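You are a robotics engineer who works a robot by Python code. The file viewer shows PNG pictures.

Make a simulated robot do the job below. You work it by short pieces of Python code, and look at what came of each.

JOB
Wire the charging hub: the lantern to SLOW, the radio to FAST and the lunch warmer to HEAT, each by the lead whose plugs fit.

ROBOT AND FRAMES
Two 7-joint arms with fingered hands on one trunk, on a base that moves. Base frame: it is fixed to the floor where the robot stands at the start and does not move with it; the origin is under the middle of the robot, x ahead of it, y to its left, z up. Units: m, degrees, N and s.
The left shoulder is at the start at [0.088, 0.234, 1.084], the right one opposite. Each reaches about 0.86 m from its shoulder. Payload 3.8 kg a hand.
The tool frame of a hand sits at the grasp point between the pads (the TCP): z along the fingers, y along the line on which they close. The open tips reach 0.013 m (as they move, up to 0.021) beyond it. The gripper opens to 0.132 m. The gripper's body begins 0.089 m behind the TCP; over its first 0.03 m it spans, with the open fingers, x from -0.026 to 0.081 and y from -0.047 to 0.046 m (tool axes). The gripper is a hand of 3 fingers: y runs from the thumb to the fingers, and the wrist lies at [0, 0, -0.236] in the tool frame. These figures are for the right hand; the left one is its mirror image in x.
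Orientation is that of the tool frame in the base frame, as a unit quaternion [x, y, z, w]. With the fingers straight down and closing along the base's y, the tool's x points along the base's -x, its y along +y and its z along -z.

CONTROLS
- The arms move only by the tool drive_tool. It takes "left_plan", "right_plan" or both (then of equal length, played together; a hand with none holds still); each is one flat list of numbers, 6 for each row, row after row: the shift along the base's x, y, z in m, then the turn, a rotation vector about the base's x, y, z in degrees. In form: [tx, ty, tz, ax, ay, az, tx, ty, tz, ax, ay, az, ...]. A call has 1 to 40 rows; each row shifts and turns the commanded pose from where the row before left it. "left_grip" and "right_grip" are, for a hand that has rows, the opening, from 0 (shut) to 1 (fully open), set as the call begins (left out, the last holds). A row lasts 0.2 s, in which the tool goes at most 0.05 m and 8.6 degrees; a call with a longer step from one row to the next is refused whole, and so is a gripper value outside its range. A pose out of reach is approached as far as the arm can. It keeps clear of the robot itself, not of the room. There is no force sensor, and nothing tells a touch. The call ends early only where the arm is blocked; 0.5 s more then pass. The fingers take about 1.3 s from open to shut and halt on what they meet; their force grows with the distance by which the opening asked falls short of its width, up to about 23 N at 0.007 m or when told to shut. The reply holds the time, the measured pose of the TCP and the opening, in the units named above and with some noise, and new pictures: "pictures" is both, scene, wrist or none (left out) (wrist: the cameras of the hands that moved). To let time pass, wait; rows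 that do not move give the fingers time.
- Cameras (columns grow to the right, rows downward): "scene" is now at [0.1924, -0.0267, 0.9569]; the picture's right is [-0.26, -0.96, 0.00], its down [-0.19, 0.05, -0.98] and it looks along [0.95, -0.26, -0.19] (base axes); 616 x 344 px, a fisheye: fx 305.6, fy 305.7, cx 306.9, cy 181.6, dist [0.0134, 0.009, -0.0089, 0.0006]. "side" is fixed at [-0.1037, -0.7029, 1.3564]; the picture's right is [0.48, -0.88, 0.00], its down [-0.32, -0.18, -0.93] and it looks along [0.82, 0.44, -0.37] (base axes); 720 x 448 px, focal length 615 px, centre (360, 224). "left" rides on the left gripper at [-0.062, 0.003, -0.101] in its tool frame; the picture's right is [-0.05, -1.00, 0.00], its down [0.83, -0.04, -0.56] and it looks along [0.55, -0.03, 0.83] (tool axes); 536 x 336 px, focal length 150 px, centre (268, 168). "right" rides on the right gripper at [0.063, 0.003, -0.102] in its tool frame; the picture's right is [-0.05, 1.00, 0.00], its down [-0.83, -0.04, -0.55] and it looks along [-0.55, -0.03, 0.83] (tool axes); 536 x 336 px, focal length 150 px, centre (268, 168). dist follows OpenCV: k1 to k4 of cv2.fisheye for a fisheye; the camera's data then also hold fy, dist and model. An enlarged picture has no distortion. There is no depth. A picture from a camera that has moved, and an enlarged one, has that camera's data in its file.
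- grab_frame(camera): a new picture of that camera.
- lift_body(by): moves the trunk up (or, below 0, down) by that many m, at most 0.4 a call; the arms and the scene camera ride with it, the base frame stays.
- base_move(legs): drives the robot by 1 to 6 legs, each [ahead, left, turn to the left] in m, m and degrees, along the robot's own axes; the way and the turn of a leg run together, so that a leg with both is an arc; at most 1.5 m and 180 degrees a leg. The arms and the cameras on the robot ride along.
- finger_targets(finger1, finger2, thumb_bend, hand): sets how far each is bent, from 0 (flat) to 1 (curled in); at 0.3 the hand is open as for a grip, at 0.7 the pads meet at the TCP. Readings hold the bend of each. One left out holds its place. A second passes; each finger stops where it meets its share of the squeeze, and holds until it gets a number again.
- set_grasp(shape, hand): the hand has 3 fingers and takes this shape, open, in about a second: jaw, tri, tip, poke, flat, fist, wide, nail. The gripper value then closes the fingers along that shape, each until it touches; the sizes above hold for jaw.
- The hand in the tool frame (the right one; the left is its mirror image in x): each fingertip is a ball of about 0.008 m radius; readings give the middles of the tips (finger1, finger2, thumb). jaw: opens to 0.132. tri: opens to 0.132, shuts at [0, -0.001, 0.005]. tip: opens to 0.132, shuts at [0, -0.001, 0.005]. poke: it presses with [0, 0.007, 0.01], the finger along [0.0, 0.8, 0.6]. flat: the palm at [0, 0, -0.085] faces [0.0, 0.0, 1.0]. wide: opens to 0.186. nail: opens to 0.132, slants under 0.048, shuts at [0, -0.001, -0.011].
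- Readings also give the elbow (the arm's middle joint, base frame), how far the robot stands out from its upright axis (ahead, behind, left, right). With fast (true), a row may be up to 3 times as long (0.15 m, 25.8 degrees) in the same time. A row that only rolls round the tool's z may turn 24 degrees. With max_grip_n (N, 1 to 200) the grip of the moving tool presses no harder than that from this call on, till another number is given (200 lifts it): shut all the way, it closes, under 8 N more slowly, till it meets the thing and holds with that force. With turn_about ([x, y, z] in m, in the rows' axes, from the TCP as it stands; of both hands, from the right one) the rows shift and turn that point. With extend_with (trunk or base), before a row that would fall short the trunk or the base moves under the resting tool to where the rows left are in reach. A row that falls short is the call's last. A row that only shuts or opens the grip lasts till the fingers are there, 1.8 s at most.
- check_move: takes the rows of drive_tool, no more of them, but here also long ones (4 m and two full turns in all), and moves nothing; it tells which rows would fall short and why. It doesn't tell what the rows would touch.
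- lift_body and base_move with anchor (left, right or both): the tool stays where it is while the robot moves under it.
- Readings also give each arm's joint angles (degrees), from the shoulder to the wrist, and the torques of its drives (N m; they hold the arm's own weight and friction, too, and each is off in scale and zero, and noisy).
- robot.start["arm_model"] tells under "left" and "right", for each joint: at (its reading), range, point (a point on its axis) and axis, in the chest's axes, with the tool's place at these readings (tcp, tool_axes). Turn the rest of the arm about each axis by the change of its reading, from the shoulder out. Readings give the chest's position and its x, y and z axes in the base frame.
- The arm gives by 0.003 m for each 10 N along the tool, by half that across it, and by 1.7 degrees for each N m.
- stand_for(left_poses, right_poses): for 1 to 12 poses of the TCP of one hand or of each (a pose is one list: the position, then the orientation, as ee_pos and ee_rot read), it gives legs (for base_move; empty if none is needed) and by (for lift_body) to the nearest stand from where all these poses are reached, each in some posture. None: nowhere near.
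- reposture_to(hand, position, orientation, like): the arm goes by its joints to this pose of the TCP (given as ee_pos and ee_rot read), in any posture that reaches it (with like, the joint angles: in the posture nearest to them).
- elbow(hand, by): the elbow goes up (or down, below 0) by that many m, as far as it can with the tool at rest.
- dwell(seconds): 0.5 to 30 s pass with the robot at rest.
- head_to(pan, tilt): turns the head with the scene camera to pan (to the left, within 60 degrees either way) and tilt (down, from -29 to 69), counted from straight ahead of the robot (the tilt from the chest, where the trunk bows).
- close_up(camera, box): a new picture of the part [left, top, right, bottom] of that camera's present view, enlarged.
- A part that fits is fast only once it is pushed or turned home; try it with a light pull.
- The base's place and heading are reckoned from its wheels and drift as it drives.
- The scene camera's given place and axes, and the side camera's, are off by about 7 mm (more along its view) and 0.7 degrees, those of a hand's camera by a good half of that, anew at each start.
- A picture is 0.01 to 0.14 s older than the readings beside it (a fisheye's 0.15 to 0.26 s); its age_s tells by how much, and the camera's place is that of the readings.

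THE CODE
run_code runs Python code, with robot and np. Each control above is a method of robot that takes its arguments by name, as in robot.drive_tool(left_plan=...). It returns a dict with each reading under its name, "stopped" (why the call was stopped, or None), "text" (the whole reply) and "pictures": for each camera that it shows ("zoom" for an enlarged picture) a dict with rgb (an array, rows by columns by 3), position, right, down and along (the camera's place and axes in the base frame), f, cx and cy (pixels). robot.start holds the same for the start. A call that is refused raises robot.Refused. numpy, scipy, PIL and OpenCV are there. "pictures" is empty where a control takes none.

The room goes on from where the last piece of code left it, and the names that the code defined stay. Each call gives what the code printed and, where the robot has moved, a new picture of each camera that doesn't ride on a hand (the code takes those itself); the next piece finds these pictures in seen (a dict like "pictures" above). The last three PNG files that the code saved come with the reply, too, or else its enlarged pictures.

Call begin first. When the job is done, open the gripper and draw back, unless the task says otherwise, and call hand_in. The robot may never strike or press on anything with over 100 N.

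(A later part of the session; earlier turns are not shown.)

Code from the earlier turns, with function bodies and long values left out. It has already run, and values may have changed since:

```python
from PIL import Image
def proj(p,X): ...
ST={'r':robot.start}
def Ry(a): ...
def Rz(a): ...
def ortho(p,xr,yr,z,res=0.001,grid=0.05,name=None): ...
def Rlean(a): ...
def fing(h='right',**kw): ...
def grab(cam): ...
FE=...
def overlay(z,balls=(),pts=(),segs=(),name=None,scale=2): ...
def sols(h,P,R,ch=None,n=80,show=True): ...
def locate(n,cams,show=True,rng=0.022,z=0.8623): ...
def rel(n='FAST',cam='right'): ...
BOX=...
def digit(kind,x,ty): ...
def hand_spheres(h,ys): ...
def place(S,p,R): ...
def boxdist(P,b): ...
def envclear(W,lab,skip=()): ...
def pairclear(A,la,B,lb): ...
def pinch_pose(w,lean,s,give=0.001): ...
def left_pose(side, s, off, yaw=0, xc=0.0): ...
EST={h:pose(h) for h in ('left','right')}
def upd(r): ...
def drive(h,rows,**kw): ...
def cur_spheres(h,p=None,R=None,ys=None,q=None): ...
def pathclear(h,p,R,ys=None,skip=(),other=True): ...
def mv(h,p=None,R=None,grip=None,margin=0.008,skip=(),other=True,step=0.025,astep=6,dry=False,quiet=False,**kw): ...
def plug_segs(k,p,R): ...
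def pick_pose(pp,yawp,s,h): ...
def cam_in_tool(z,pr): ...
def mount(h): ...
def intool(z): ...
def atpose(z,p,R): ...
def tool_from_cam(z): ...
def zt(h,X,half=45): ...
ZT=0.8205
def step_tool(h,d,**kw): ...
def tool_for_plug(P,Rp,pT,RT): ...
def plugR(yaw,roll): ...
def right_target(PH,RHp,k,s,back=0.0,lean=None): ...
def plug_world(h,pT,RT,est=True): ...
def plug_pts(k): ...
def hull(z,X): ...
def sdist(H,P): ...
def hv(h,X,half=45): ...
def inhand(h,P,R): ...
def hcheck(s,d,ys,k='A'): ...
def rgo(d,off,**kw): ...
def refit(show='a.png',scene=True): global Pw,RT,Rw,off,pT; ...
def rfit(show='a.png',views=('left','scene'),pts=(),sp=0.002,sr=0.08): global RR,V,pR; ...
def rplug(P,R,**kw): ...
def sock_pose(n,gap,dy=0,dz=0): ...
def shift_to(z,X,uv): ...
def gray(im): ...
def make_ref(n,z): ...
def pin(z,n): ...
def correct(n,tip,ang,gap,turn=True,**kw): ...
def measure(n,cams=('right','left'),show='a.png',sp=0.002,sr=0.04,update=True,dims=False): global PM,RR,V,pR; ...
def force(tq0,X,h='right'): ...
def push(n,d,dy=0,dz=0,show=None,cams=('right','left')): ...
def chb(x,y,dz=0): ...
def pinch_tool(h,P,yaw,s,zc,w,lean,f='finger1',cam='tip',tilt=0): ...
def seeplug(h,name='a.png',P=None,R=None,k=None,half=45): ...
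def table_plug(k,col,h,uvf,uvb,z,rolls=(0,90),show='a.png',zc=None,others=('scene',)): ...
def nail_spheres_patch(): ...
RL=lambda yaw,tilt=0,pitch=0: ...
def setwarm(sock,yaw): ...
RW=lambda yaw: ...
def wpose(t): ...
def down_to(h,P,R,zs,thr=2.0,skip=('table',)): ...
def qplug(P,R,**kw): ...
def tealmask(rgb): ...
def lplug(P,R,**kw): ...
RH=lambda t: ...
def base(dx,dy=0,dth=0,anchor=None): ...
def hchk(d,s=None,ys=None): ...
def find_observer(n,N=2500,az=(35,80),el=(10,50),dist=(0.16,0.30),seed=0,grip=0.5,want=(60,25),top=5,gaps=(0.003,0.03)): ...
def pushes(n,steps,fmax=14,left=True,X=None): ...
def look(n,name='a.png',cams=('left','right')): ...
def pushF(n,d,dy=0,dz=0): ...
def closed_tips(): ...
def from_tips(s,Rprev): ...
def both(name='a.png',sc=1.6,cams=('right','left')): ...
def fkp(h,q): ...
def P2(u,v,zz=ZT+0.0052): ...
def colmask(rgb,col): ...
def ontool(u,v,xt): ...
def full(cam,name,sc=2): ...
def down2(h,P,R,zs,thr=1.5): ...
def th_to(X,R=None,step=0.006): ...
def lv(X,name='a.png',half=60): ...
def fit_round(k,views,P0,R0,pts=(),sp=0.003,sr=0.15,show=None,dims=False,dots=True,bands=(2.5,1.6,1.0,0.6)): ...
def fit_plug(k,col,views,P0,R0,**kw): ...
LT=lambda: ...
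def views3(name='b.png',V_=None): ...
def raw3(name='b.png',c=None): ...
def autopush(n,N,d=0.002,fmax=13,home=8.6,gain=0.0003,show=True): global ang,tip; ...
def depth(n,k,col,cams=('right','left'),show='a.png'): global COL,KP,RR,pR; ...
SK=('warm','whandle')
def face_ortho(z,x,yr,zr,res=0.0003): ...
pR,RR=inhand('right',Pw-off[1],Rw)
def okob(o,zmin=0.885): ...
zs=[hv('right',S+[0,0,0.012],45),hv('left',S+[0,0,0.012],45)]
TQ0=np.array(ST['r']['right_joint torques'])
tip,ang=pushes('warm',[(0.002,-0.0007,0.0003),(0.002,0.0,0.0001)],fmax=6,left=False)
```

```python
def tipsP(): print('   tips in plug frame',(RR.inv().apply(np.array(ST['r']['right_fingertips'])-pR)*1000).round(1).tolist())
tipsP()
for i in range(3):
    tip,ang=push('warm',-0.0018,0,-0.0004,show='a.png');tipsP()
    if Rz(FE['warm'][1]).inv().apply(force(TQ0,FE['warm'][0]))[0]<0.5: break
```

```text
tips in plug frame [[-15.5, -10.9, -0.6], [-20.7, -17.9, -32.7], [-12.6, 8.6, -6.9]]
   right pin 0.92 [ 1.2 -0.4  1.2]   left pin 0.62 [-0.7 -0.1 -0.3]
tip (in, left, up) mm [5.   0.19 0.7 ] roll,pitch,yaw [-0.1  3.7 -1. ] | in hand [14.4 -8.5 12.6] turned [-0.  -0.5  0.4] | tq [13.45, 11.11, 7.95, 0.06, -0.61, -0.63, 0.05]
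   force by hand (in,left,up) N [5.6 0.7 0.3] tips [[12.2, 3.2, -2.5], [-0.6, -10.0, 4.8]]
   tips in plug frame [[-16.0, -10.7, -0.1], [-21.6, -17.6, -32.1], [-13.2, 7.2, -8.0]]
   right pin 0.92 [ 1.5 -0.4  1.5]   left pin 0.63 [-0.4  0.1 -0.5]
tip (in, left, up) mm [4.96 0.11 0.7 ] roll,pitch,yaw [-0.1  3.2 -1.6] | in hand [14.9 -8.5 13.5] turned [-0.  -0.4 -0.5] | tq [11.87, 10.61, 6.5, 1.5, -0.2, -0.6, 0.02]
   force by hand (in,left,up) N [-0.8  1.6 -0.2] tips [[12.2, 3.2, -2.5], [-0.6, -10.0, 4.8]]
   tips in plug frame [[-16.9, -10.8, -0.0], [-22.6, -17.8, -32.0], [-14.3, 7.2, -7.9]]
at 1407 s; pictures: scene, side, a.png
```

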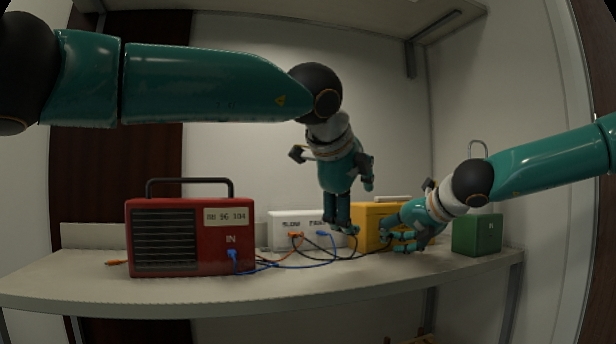

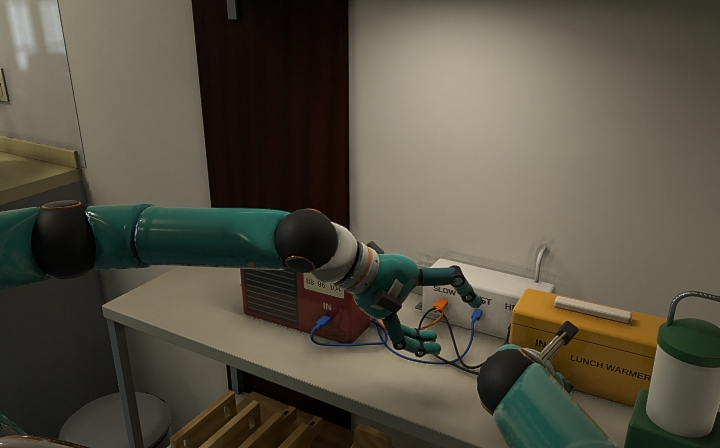

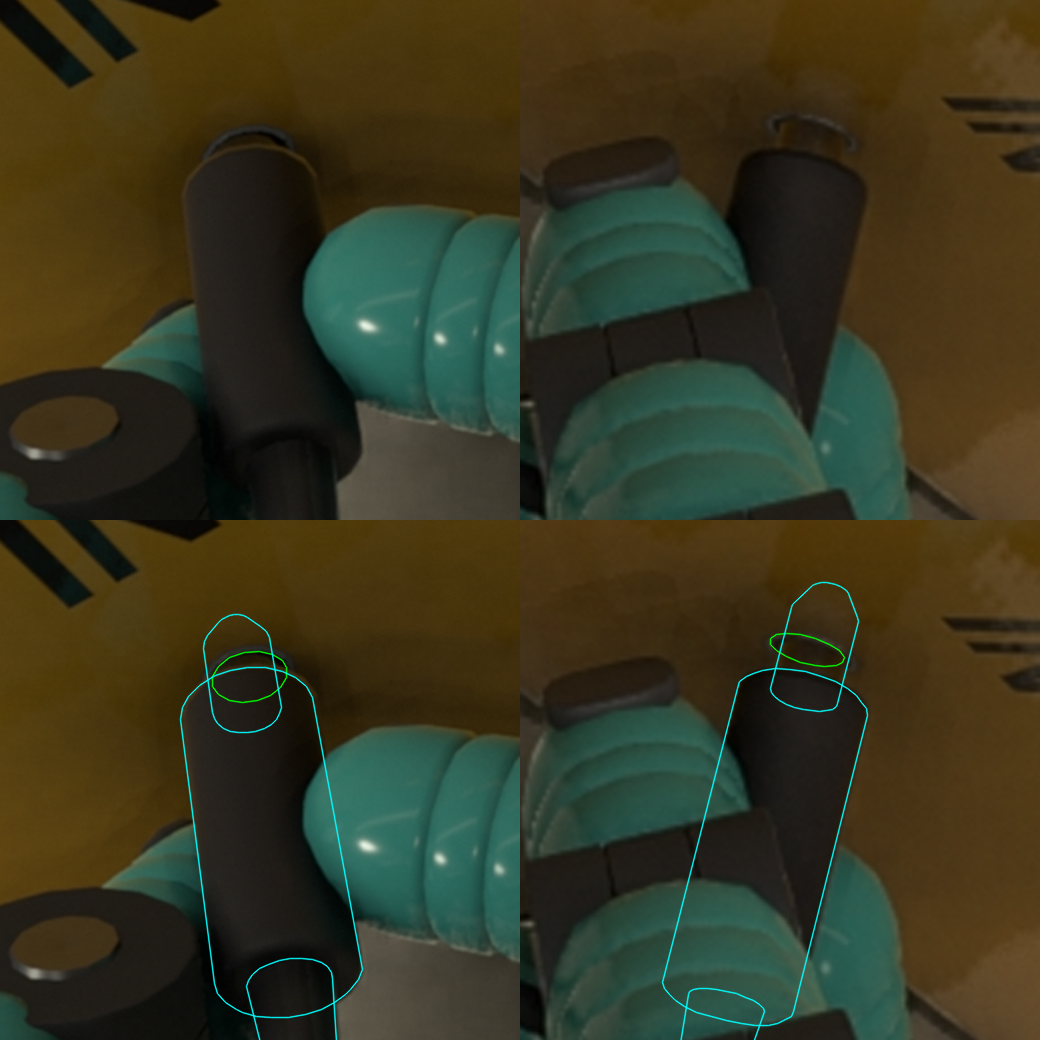

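```python
fing(finger1=0.63,thumb_bend=0.64);fing(finger2=0.66)
tip,ang=measure('warm',show='b.png');Pw,Rw=PM;Rw=Rz(FE['warm'][1])*Ry(ang[1])*Rz(ang[2])
def behind(s,w=0.0065,d=(0,0,0)):
    Pw,Rw=plug_world('right',pR,RR);R0=Rz(FE['warm'][1]);C=Pw+Rw.apply([s,0,0])+R0.apply(d)
    p,R,ty,a=pinch_pose(w,60,0,0.0005);return C+R0.apply(p),R0*R
Pw,Rw=plug_world('right',pR,RR);P_,R_=behind(-0.0315)
mv('right',P_,R_,step=0.005,astep=2,margin=0.0,other=False);upd(robot.dwell(seconds=0.5));pR,RR=inhand('right',Pw,Rw)
tip,ang=measure('warm',show='a.png');tipsP()
```

```text
right bend [0.63, 0.61, 0.63] tips [[12.0, 19.9, 4.8], [-12.8, 23.5, 5.8], [0.1, -19.8, 3.5]]
right bend [0.63, 0.66, 0.64] tips [[12.0, 19.9, 4.8], [-12.1, 15.1, 5.9], [-0.2, -19.3, 4.3]]
   right pin 0.92 [1.1 0.4 1.5]   left pin 0.65 [-0.5  0.  -0.4]
tip (in, left, up) mm [4.95 0.03 0.57] roll,pitch,yaw [-0.1  2.9 -1.4] | in hand [15.3 -7.7 13.8] turned [-0.  -0.3  0.1] | tq [11.43, 11.08, 6.63, 0.51, -0.32, -0.33, 0.06]
right [ 0.6118 -0.5857  0.8611] err [-1.2  0.3 -0. ] [ 0.2 -0.3  0.2] open 0.0255 q [61, 86, -45, 106, -152, 38, 14] {'table': (6, 'f2', 0.0), 'warm': (12, 'th', 0.0)}
   right pin 0.9 [ 0.6 -0.1  0.8]   left pin 0.71 [-0.4  0.1 -0.4]
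tip (in, left, up) mm [4.93 0.01 0.48] roll,pitch,yaw [-0.1  3.2 -1.2] | in hand [18.9 -8.2 33. ] turned [-0.   0.3  0.2] | tq [11.28, 10.71, 6.58, 0.53, -0.4, -0.27, 0.05]
   tips in plug frame [[-34.3, -20.2, -6.5], [-42.6, -2.7, -21.7], [-30.4, 19.2, 4.3]]
at 1411 s; pictures: scene, side, b.png, a.png
```

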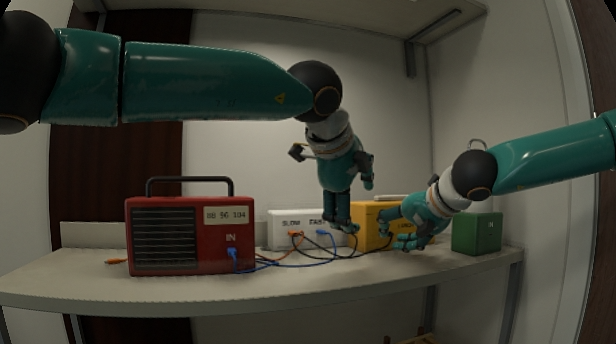

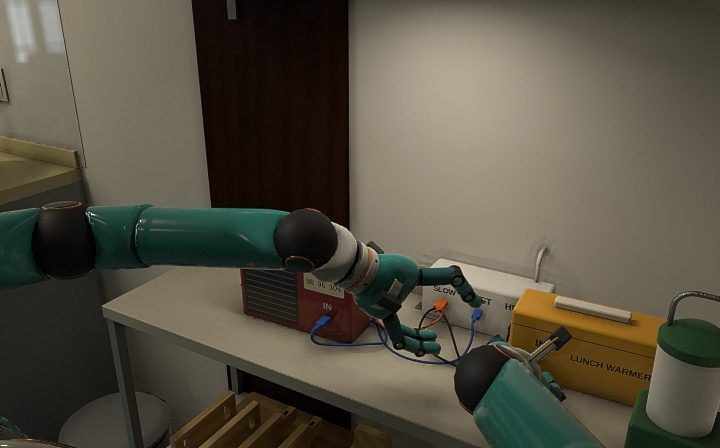

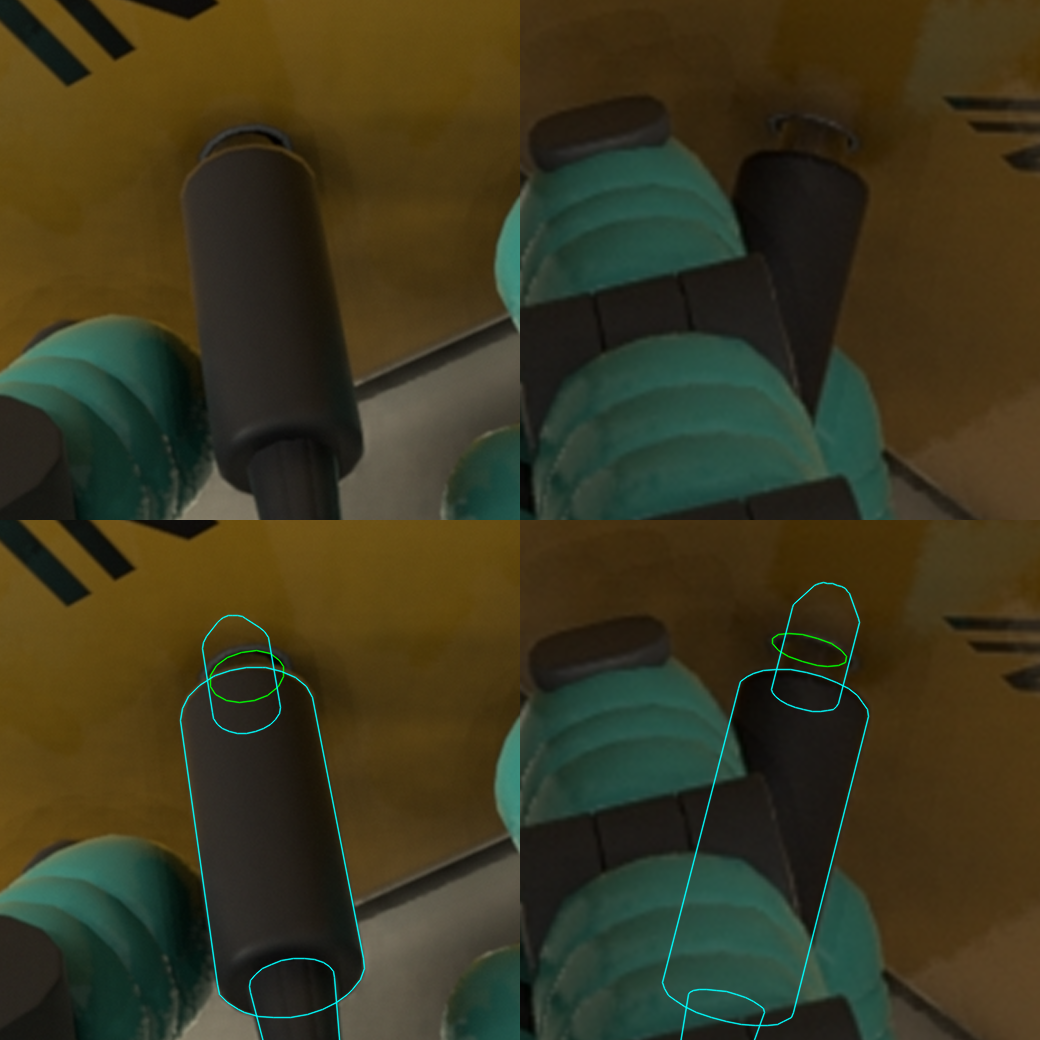

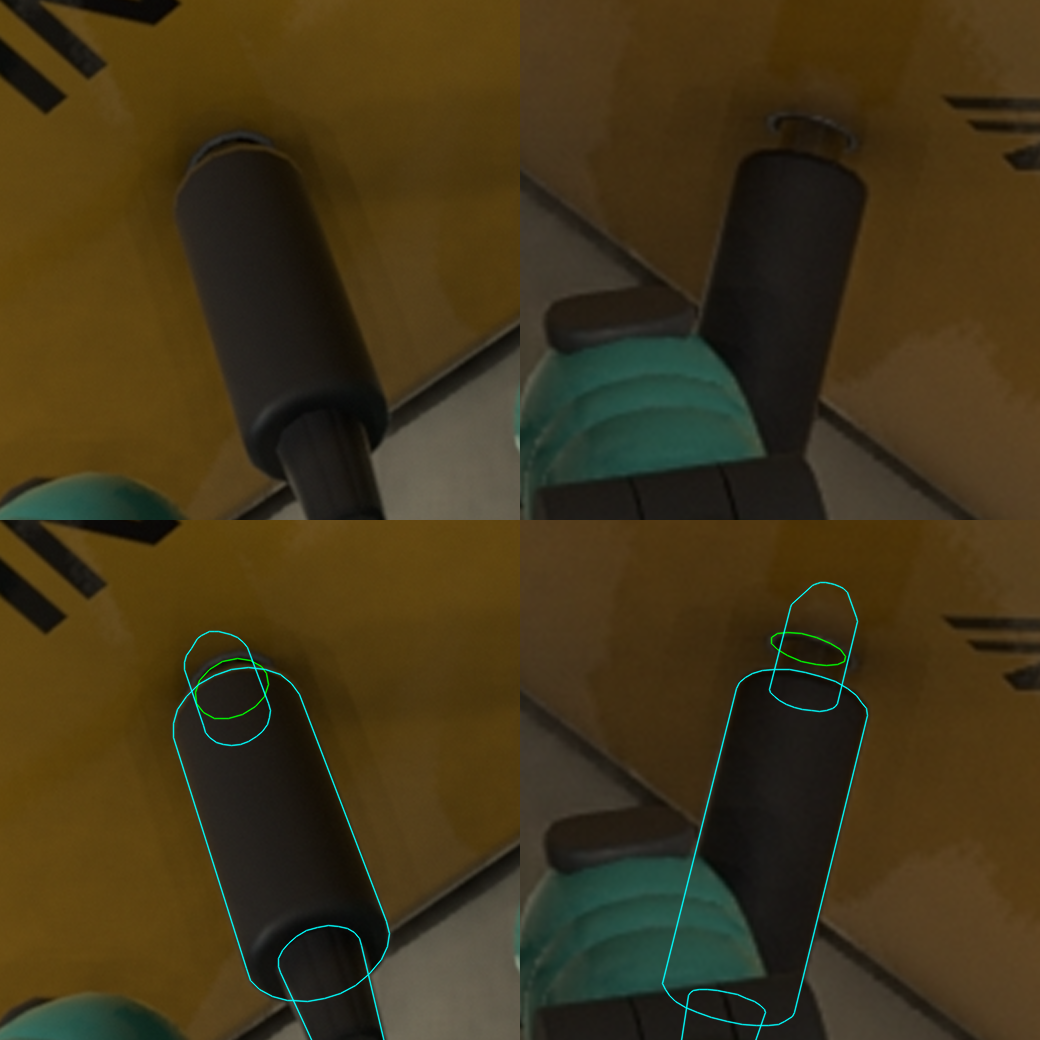

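```python
drive('right',[[-0.001,0,0.0005,0,0,0]]);Pw,Rw=PM;Pw=Pw-np.array([0.0006,-0.0001,0.0008])
fing(finger1=0.68,thumb_bend=0.675);fing(finger1=0.72,thumb_bend=0.705)
pR,RR=inhand('right',Pw,Rw);tip,ang=measure('warm',show=None);tipsP();print(force(TQ0,FE['warm'][0]).round(1))
def rear(n,name='a.png',s=-0.02):
    c=FE[n][0]+Rz(FE[n][1]).apply([s,0,0]);ims=[]
    for h in ('right','left'):
        z=dict(hv(h,c,45));z['rgb']=(255*(z['rgb']/255.)**0.6).astype(np.uint8);sc=2.0 if h=='right' else 2.6;im=overlay(z,scale=sc)
        u=(proj(z,c)*sc).astype(int);hh=300;x0=int(np.clip(u[0]-hh,0,im.shape[1]-2*hh));y0=int(np.clip(u[1]-hh,0,im.shape[0]-2*hh));ims.append(im[y0:y0+2*hh,x0:x0+2*hh])
    Image.fromarray(np.hstack(ims)).save(name)
rear('warm',s=-0.024)
```

```text
right bend [0.68, 0.66, 0.66] tips [[11.8, 12.0, 5.0], [-12.0, 14.8, 4.6], [-0.1, -13.6, 3.9]]
right bend [0.72, 0.66, 0.69] tips [[11.7, 3.7, 3.4], [-12.0, 14.8, 4.6], [0.4, -10.4, 3.7]]
   right pin 0.95 [ 0.6 -0.6  0.6]   left pin 0.73 [-0.5  0.  -0.4]
tip (in, left, up) mm [ 4.93 -0.03  0.56] roll,pitch,yaw [-0.2  2.9 -3.3] | in hand [18.5 -8.9 34.1] turned [-0.  -0.3 -2.1] | tq [12.23, 10.36, 7.23, 2.05, -0.38, -0.67, 0.05]
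   tips in plug frame [[-32.7, -8.6, 2.6], [-43.5, -5.2, -20.9], [-34.1, 9.3, 1.2]]
[-3.6  1.5  2.1]
at 1414 s; pictures: scene, side, a.png
```

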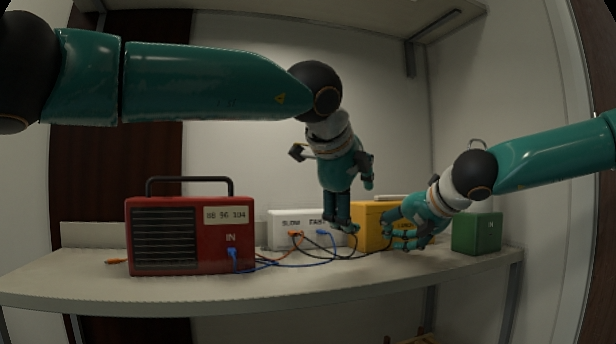

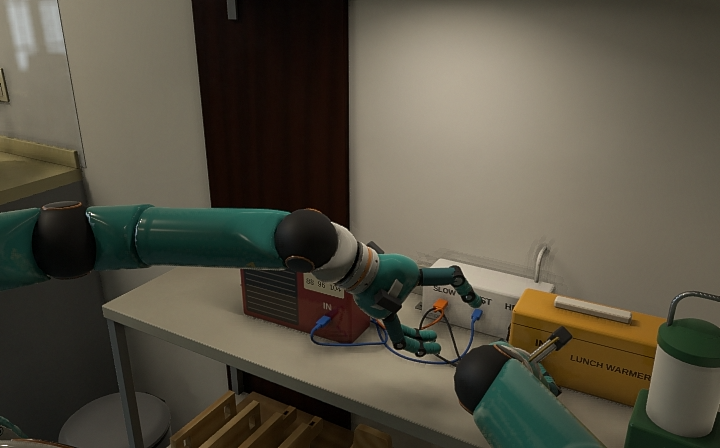

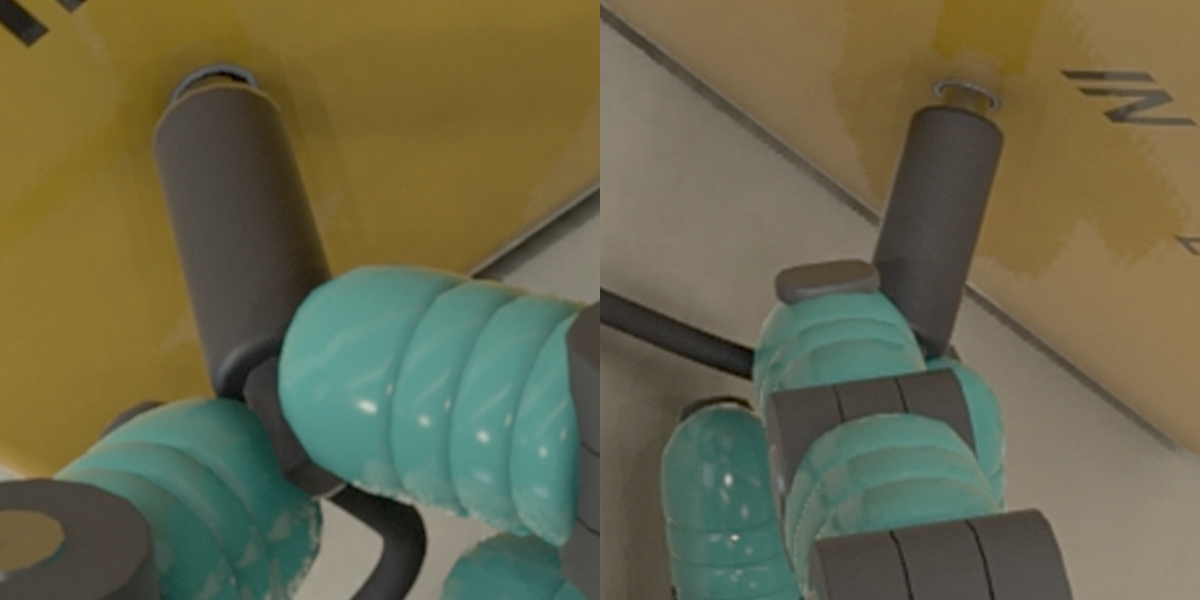

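```python
tip,ang=push('warm',0.001,-0.001,-0.0015);tipsP()
for i in range(7):
    autopush('warm',1,d=0.002,fmax=15,show=False);tipsP();F=force(TQ0,FE['warm'][0])
    if F[0]>13.5 or tip[0]>0.0078: break
rear('warm',s=-0.02)
```

```text
right pin 0.95 [0.7 0.2 1.1]   left pin 0.73 [-0.7 -0.1 -0.3]
tip (in, left, up) mm [4.82 0.07 0.57] roll,pitch,yaw [-0.1  2.4 -3.8] | in hand [18.9 -8.8 32.6] turned [-0.  -0.5 -0.4] | tq [11.38, 11.11, 7.05, 0.56, -0.55, -0.46, 0.04]
   force by hand (in,left,up) N [1.8 0.3 0.3] tips [[11.7, 3.7, 3.4], [0.4, -10.4, 3.7]]
   tips in plug frame [[-31.4, -8.5, 1.9], [-42.5, -5.1, -21.5], [-33.0, 9.5, 0.6]]
   right pin 0.94 [ 0.4 -0.3  0.5]   left pin 0.73 [-0.9 -0.3 -0.2]
tip (in, left, up) mm [4.95 0.03 0.63] roll,pitch,yaw [-0.1 -1.   0.2] | in hand [18.7 -9.2 31.2] turned [-0.  -3.4  3.9] | tq [12.59, 10.66, 7.66, -0.4, -0.77, -0.52, 0.05]
   force by hand (in,left,up) N [ 7.   0.  -0.5] tips [[11.9, 6.9, 3.9], [-0.2, -9.2, 4.8]]
   tips in plug frame [[-31.0, -9.6, 1.4], [-42.8, -2.6, -19.7], [-30.7, 10.5, 0.2]]
   right pin 0.94 [ 0.3 -0.2  0.3]   left pin 0.72 [-1.  -0.4 -0.1]
tip (in, left, up) mm [5.03 0.34 0.89] roll,pitch,yaw [-0.1 -0.4  0.6] | in hand [18.3 -8.9 30.3] turned [-0.   0.7  0.4] | tq [13.02, 10.69, 8.11, -0.37, -0.93, -0.71, 0.05]
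   force by hand (in,left,up) N [8.2 0.4 0. ] tips [[11.9, 6.9, 3.9], [-0.1, -7.1, 3.8]]
   tips in plug frame [[-30.1, -9.3, 1.0], [-41.6, -2.3, -20.3], [-31.1, 9.0, -0.7]]
   right pin 0.95 [ 0.4 -0.5  0.3]   left pin 0.69 [-1.1 -0.5 -0. ]
tip (in, left, up) mm [7.26 0.28 0.85] roll,pitch,yaw [-0.1  1.6 -2.4] | in hand [18.3 -9.1 30.4] turned [-0.  2. -3.] | tq [13.07, 11.21, 8.33, -0.16, -0.97, -0.75, 0.06]
   force by hand (in,left,up) N [6.9 0.4 0.9] tips [[11.9, 4.0, 1.8], [0.0, -11.0, 5.3]]
   tips in plug frame [[-30.8, -8.7, 2.4], [-40.8, -4.6, -21.7], [-29.3, 10.5, -0.5]]
   right pin 0.94 [ 0.9 -0.1  1.1]   left pin 0.68 [-1.  -0.4 -0. ]
tip (in, left, up) mm [9.11 0.1  0.78] roll,pitch,yaw [-0.   0.7 -0.1] | in hand [17.9 -8.5 30.6] turned [-0.  -0.9  2.3] | tq [13.84, 10.23, 8.1, -0.83, -0.95, -0.63, 0.03]
   force by hand (in,left,up) N [10.1 -0.  -0.7] tips [[11.9, 6.9, 3.8], [1.4, -9.5, 4.0]]
   tips in plug frame [[-30.0, -9.6, 1.2], [-41.1, -2.7, -20.3], [-29.7, 9.9, 1.6]]
at 1421 s; pictures: scene, side, a.png
```

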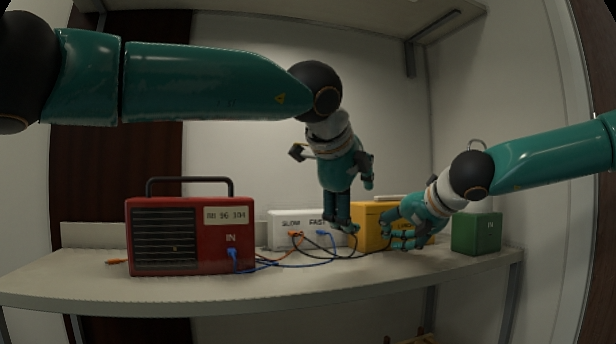

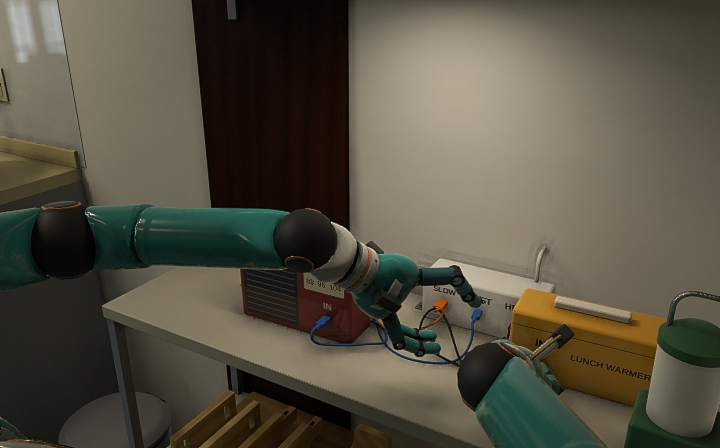

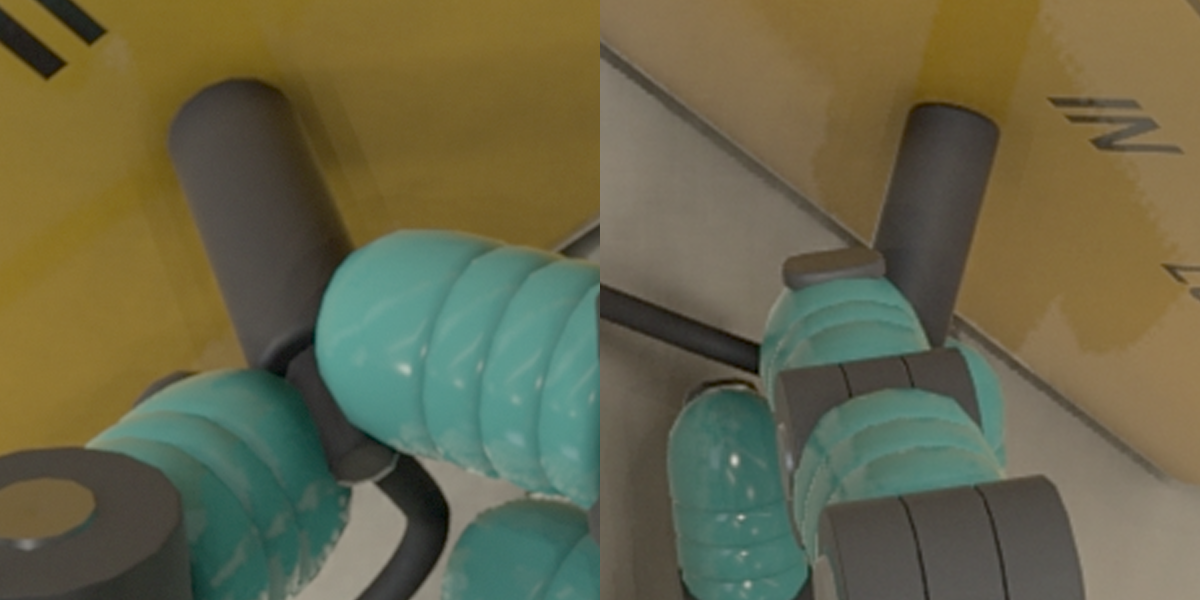

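```python
autopush('warm',1,d=0.0015,fmax=15,show=False)
for i in range(7):
    F=pushF('warm',-0.002,0,0)
    if F[0]<-2.5: break
tip,ang=measure('warm',show=None);tipsP()
pushF('warm',0.002)
fing(finger1=0.60,thumb_bend=0.63,finger2=0.60)
g=grab('right');u=g['position']-(FE['warm'][0]+[-0.03,0,0]);u/=np.linalg.norm(u);print(u)
both('b.png',1.5)
```

```text
right pin 0.94 [ 0.5 -0.1  0.6]   left pin 0.68 [-1.3 -0.6  0.1]
tip (in, left, up) mm [9.2  0.23 0.83] roll,pitch,yaw [-0.   0.2  0.4] | in hand [17.9 -8.7 30.2] turned [-0.  -0.5  0.5] | tq [14.35, 10.22, 8.82, -0.48, -1.12, -1.07, 0.03]
   force by hand (in,left,up) N [11.7  1.1  0.1] tips [[11.9, 6.9, 3.8], [0.2, -8.1, 4.4]]
d -0.002 F [6.2 1.6 1. ] left [ 1.9 -3.2 -0.7] tips [[12.0, 4.3, 1.6], [0.0, -10.2, 3.9]]
d -0.002 F [2.5 1.3 0.4] left [ 2.2 -3.5 -0.9] tips [[12.1, 3.9, 2.5], [0.7, -10.8, 4.0]]
d -0.002 F [ 0.1 -1.3 -0.9] left [ 2.  -3.5 -0.9] tips [[11.7, 6.2, 4.3], [0.0, -7.7, 4.4]]
d -0.002 F [-1.7 -1.1 -1.3] left [ 1.5 -3.  -0.5] tips [[11.7, 6.2, 4.3], [0.0, -7.7, 4.4]]
d -0.002 F [-4.3 -1.1 -0.4] left [ 2.4 -4.1 -1.2] tips [[11.7, 6.2, 4.3], [0.0, -7.7, 4.4]]
   right pin 0.92 [ 1.3 -1.7  1. ]   left pin 0.73 [-0.2  0.2 -0.5]
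tip (in, left, up) mm [ 4.66 -0.06  0.62] roll,pitch,yaw [-0.1 -3.1  3.2] | in hand [ 16.8 -10.2  30.8] turned [-0.  -3.3  2.7] | tq [9.05, 11.94, 5.48, 0.66, -0.12, 0.22, 0.08]
   tips in plug frame [[-30.1, -9.2, 3.1], [-42.8, -2.3, -17.5], [-30.1, 8.9, 1.5]]
d 0.002 F [-1.9 -0.6 -0.6] left [ 2.3 -3.7 -1. ] tips [[11.7, 6.2, 4.3], [0.0, -7.7, 4.4]]
right bend [0.6, 0.6, 0.62] tips [[12.6, 24.2, 5.6], [-11.2, 24.9, 6.2], [-0.2, -20.9, 4.0]]
[-0.6013 -0.2837  0.7469]
at 1431 s; pictures: scene, side, b.png
```

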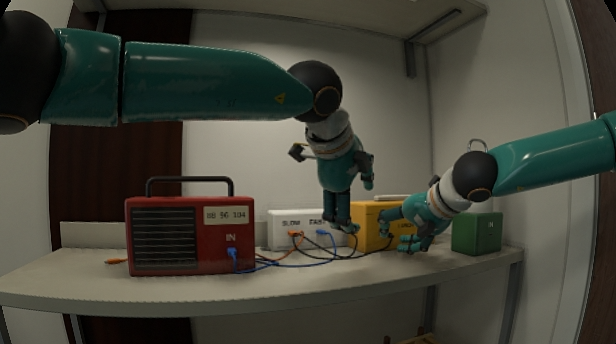

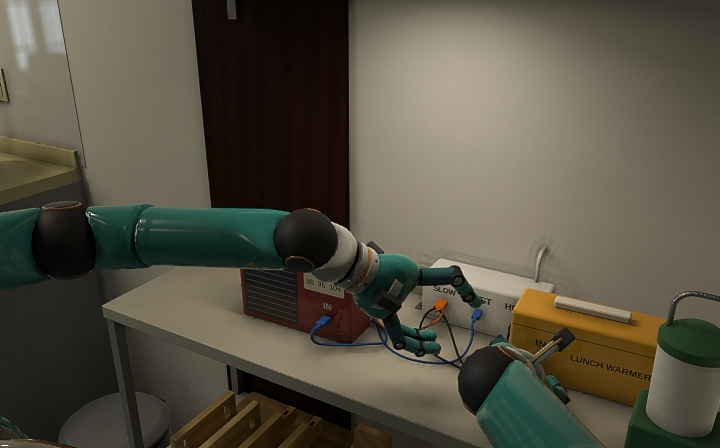

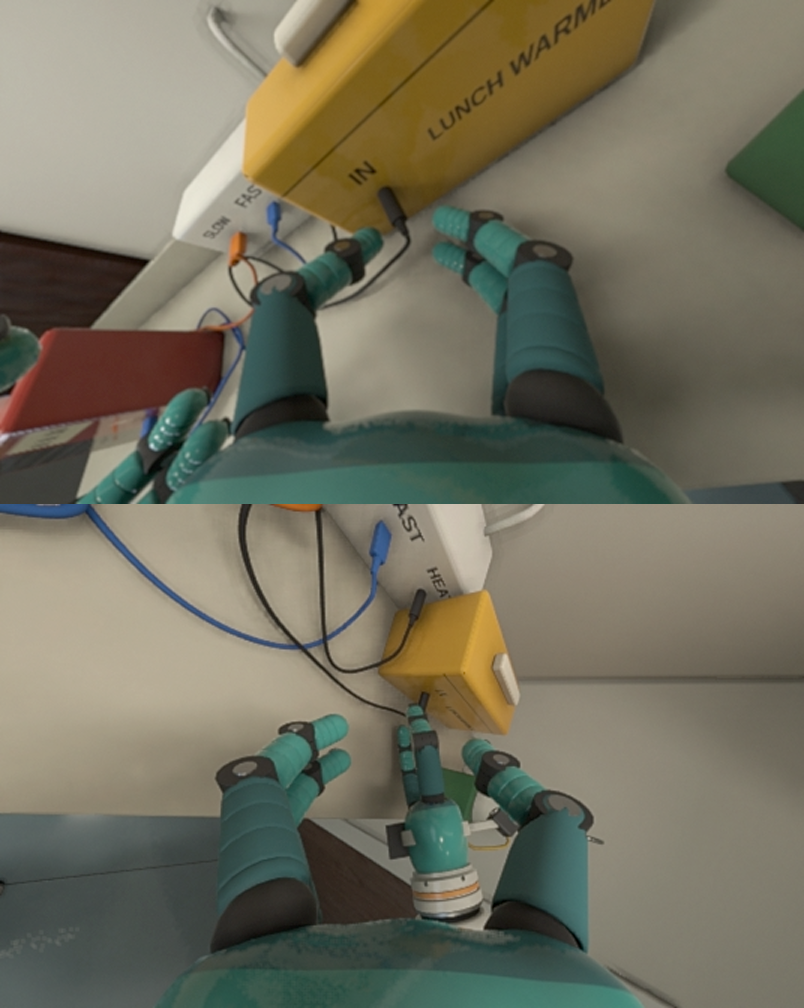

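```python
depth('warm','K','black');
```

```text
right pin 0.9 [ 0.3 -0.9  0. ]   left pin 0.74 [-0.5 -0.  -0.3]
tip (in, left, up) mm [8.92 0.46 1.03] roll,pitch,yaw [-0.  -3.4  3.4] | in hand [ 19.  -11.5  32.8] turned [-0.  -3.4  3.4] | tq [11.34, 10.81, 6.57, 0.76, -0.45, -0.18, 0.04]
at 1431 s; pictures: a.png
```

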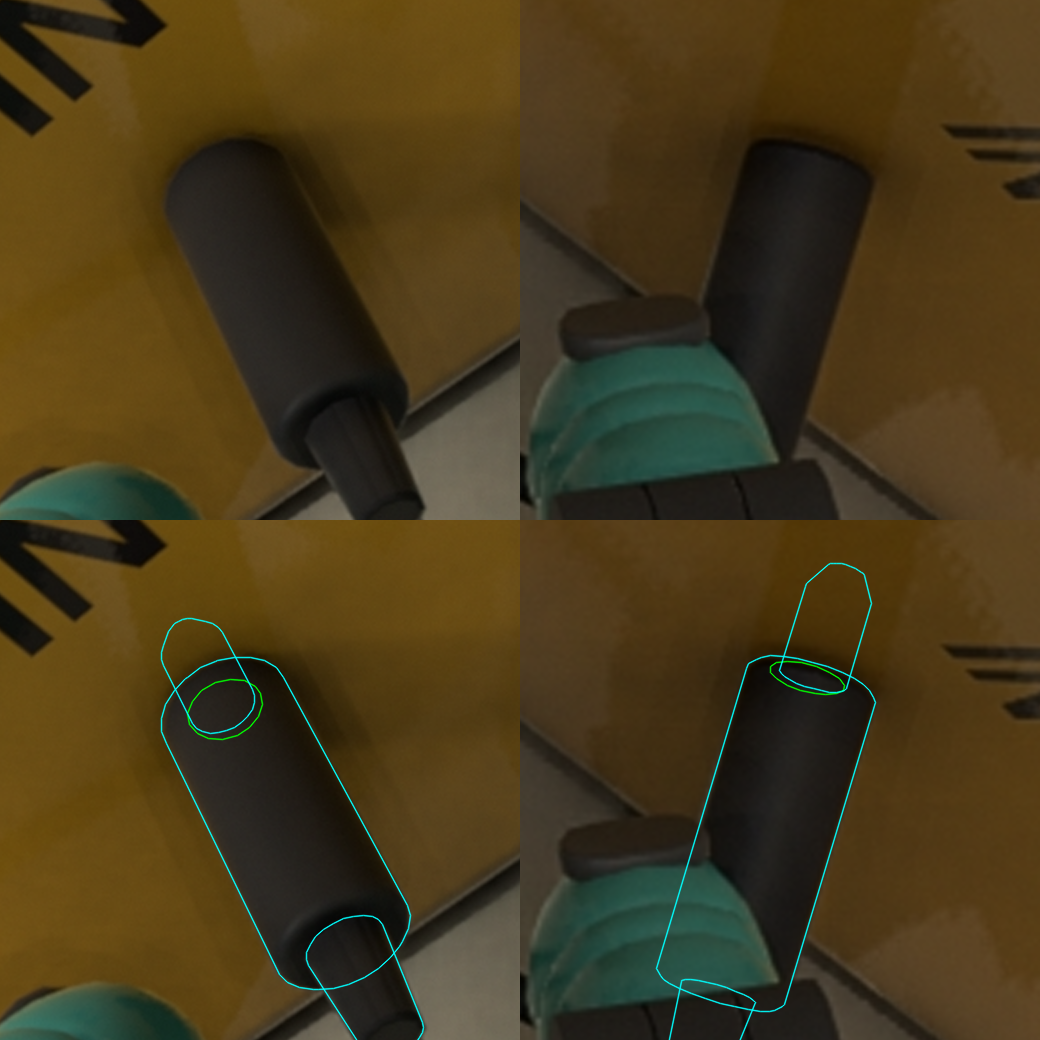

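```python
mv('left',EST['left'][0]+[-0.03,0.05,0.05],quiet=True)
drive('right',[list(u*0.008)+[0,0,0]]*4+[list(u*0.015)+[0,0,0]]*4)
mv('left',[0.43,-0.33,1.01],RL(95,15,-15),grip=0.3)
mv('right',[0.58,-0.58,1.0],Rz(-5)*Rlean(45),grip=0.5,quiet=True);mv('right',[0.56,-0.58,1.02],Rz(-50)*Rlean(20))
print(ST['r']['right_elbow'],ST['r']['stands out'])
base(0.13,0.015)
mv('right',[0.66,-0.54,1.0],RW(0),grip=0.85);upd(robot.dwell(seconds=0.5))
gB=full('right','b.png',1.6);Image.fromarray(ortho(gB,(0.48,0.78),(-0.68,-0.26),ZT+0.005,res=0.0005,grid=0.05)).save('a.png');print(gB['position'])
```

```text
left [ 0.43   -0.3311  1.0105] err [ 0.  -1.1  0.5] [0.1 0.1 0.1] open 0.0388 q [117, 23, -49, 91, -105, 100, 91] {}
right [ 0.5586 -0.5797  1.0186] err [-1.4  0.3 -1.4] [-0.1 -0.1  0. ] open 0.0651 q [106, 72, -52, 81, -107, 108, -12] {}
[0.2639, -0.655, 1.1309] [0.669, 0.28, 0.302, 0.525]
base [0.0716, -0.183, 0.3] [0.669, 0.28, 0.302, 0.525] L [0.5632, -0.3156, 1.0106] R [0.6937, -0.564, 1.0207]
right [ 0.6596 -0.5401  1.0001] err [-0.4 -0.1  0.1] [-0.  -0.1 -0.2] open 0.1119 q [122, 72, -78, 78, -90, 108, 31] {}
[ 0.6575 -0.5767  1.1219]
at 1446 s; pictures: scene, side, b.png, a.png
```

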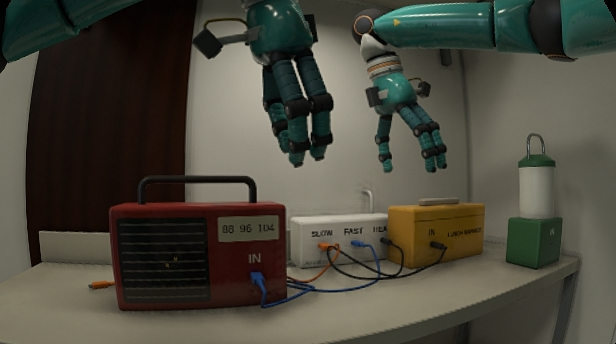

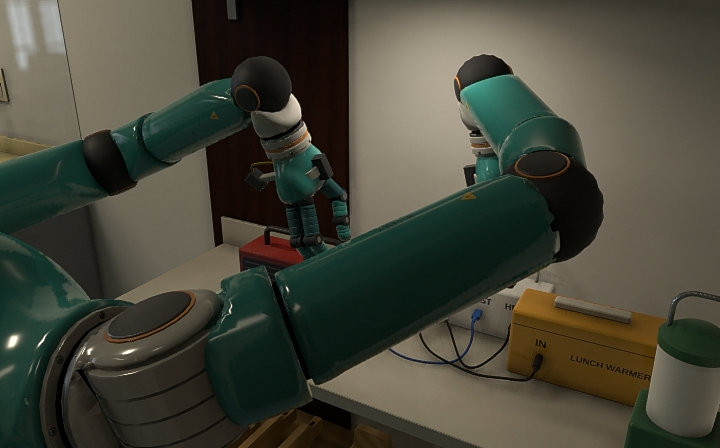

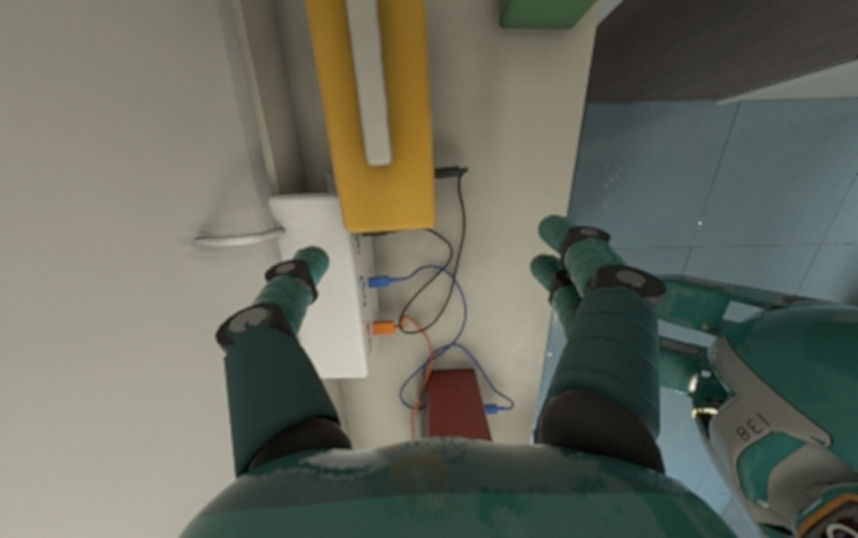

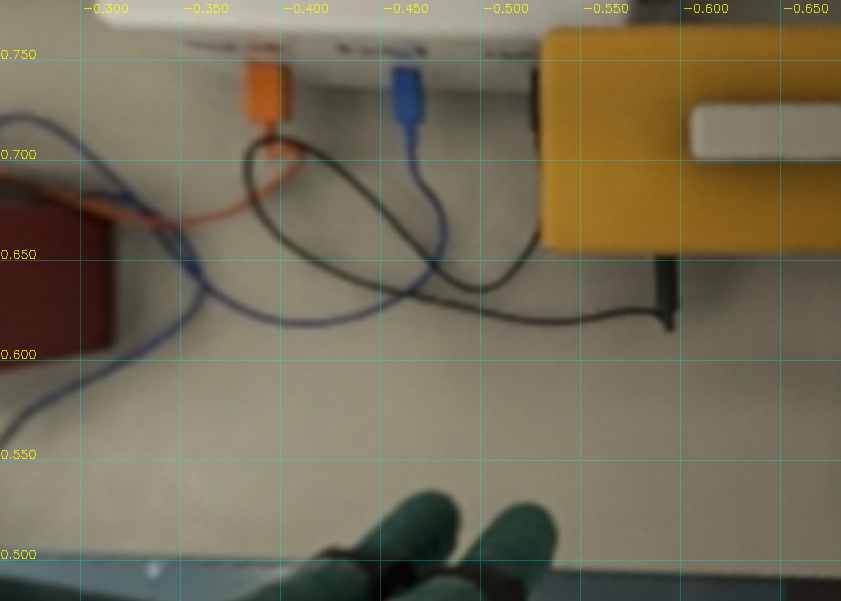

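```python
BOX['wplug']=((0.638,-0.591),(0.02,0.007),0,(0.85,0.868))
G0=np.array([0.6945,-0.633,0.898])
mv('right',[G0[0],G0[1]+0.02,0.985],RW(0),grip=0.85,quiet=True)
mv('right',G0,skip=SK,step=0.012,margin=0.005);upd(robot.dwell(seconds=0.5));g=full('right','a.png',1.2)
drive('right',[[0]*6]*3,right_grip=0.62,max_grip_n=15);r=drive('right',[[0]*6]*5,right_grip=0.45,max_grip_n=15);print(r['right_opening'])
TQ0=np.array(r['right_joint torques'])
mv('right',G0+[-0.040,-0.006,0],RW(0),skip=SK+('wplug',),step=0.004,astep=1);r=upd(robot.dwell(seconds=0.5));print(r['right_opening'],r['right_ee_pos'],force(TQ0,EST['right'][0]).round(1))
drive('right',[[0.0015,0,0,0,0,0]]*2)
drive('right',[[0]*6]*3,right_grip=0.62);drive('right',[[0]*6]*3,right_grip=0.78)
BOX['warm']=((0.659,-0.649),(0.037,0.099),0,(0.821,0.93));BOX['whandle']=((0.659,-0.649),(0.01,0.051),0,(0.821,0.942));BOX['wplug']=((0.602,-0.597),(0.02,0.007),0,(0.85,0.868))
p,R=EST['right'];mv('right',p+[0,0.02,0.085],skip=SK,step=0.012,margin=0.003);upd(robot.dwell(seconds=0.5))
gB=grab('right');Image.fromarray(ortho(gB,(0.56,0.78),(-0.76,-0.48),0.926,res=0.0004,grid=0.02)).save('b.png');print(gB['position'])
```

```text
right [ 0.6946 -0.6323  0.8962] err [ 0.1  0.7 -1.8] [-0.1  0.  -0.1] open 0.1119 q [111, 73, -82, 66, -94, 93, 17] {}
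0.0724
right [ 0.6569 -0.6388  0.8983] err [2.4 0.2 0.3] [ 0.  -0.6  0.1] open 0.0723 q [110, 81, -81, 79, -93, 93, 22] {}
0.0723 [0.6571, -0.6388, 0.8983] [-6.9 -1.9 -0.5]
right [ 0.6594 -0.6208  0.982 ] err [ 0.9 -2.2 -1. ] [ 0.   0.2 -0. ] open 0.1017 q [118, 79, -79, 74, -92, 103, 21] {'wplug': (25, 'f2', 0.0)}
[ 0.6574 -0.658   1.1039]
at 1462 s; pictures: scene, side, a.png, b.png
```

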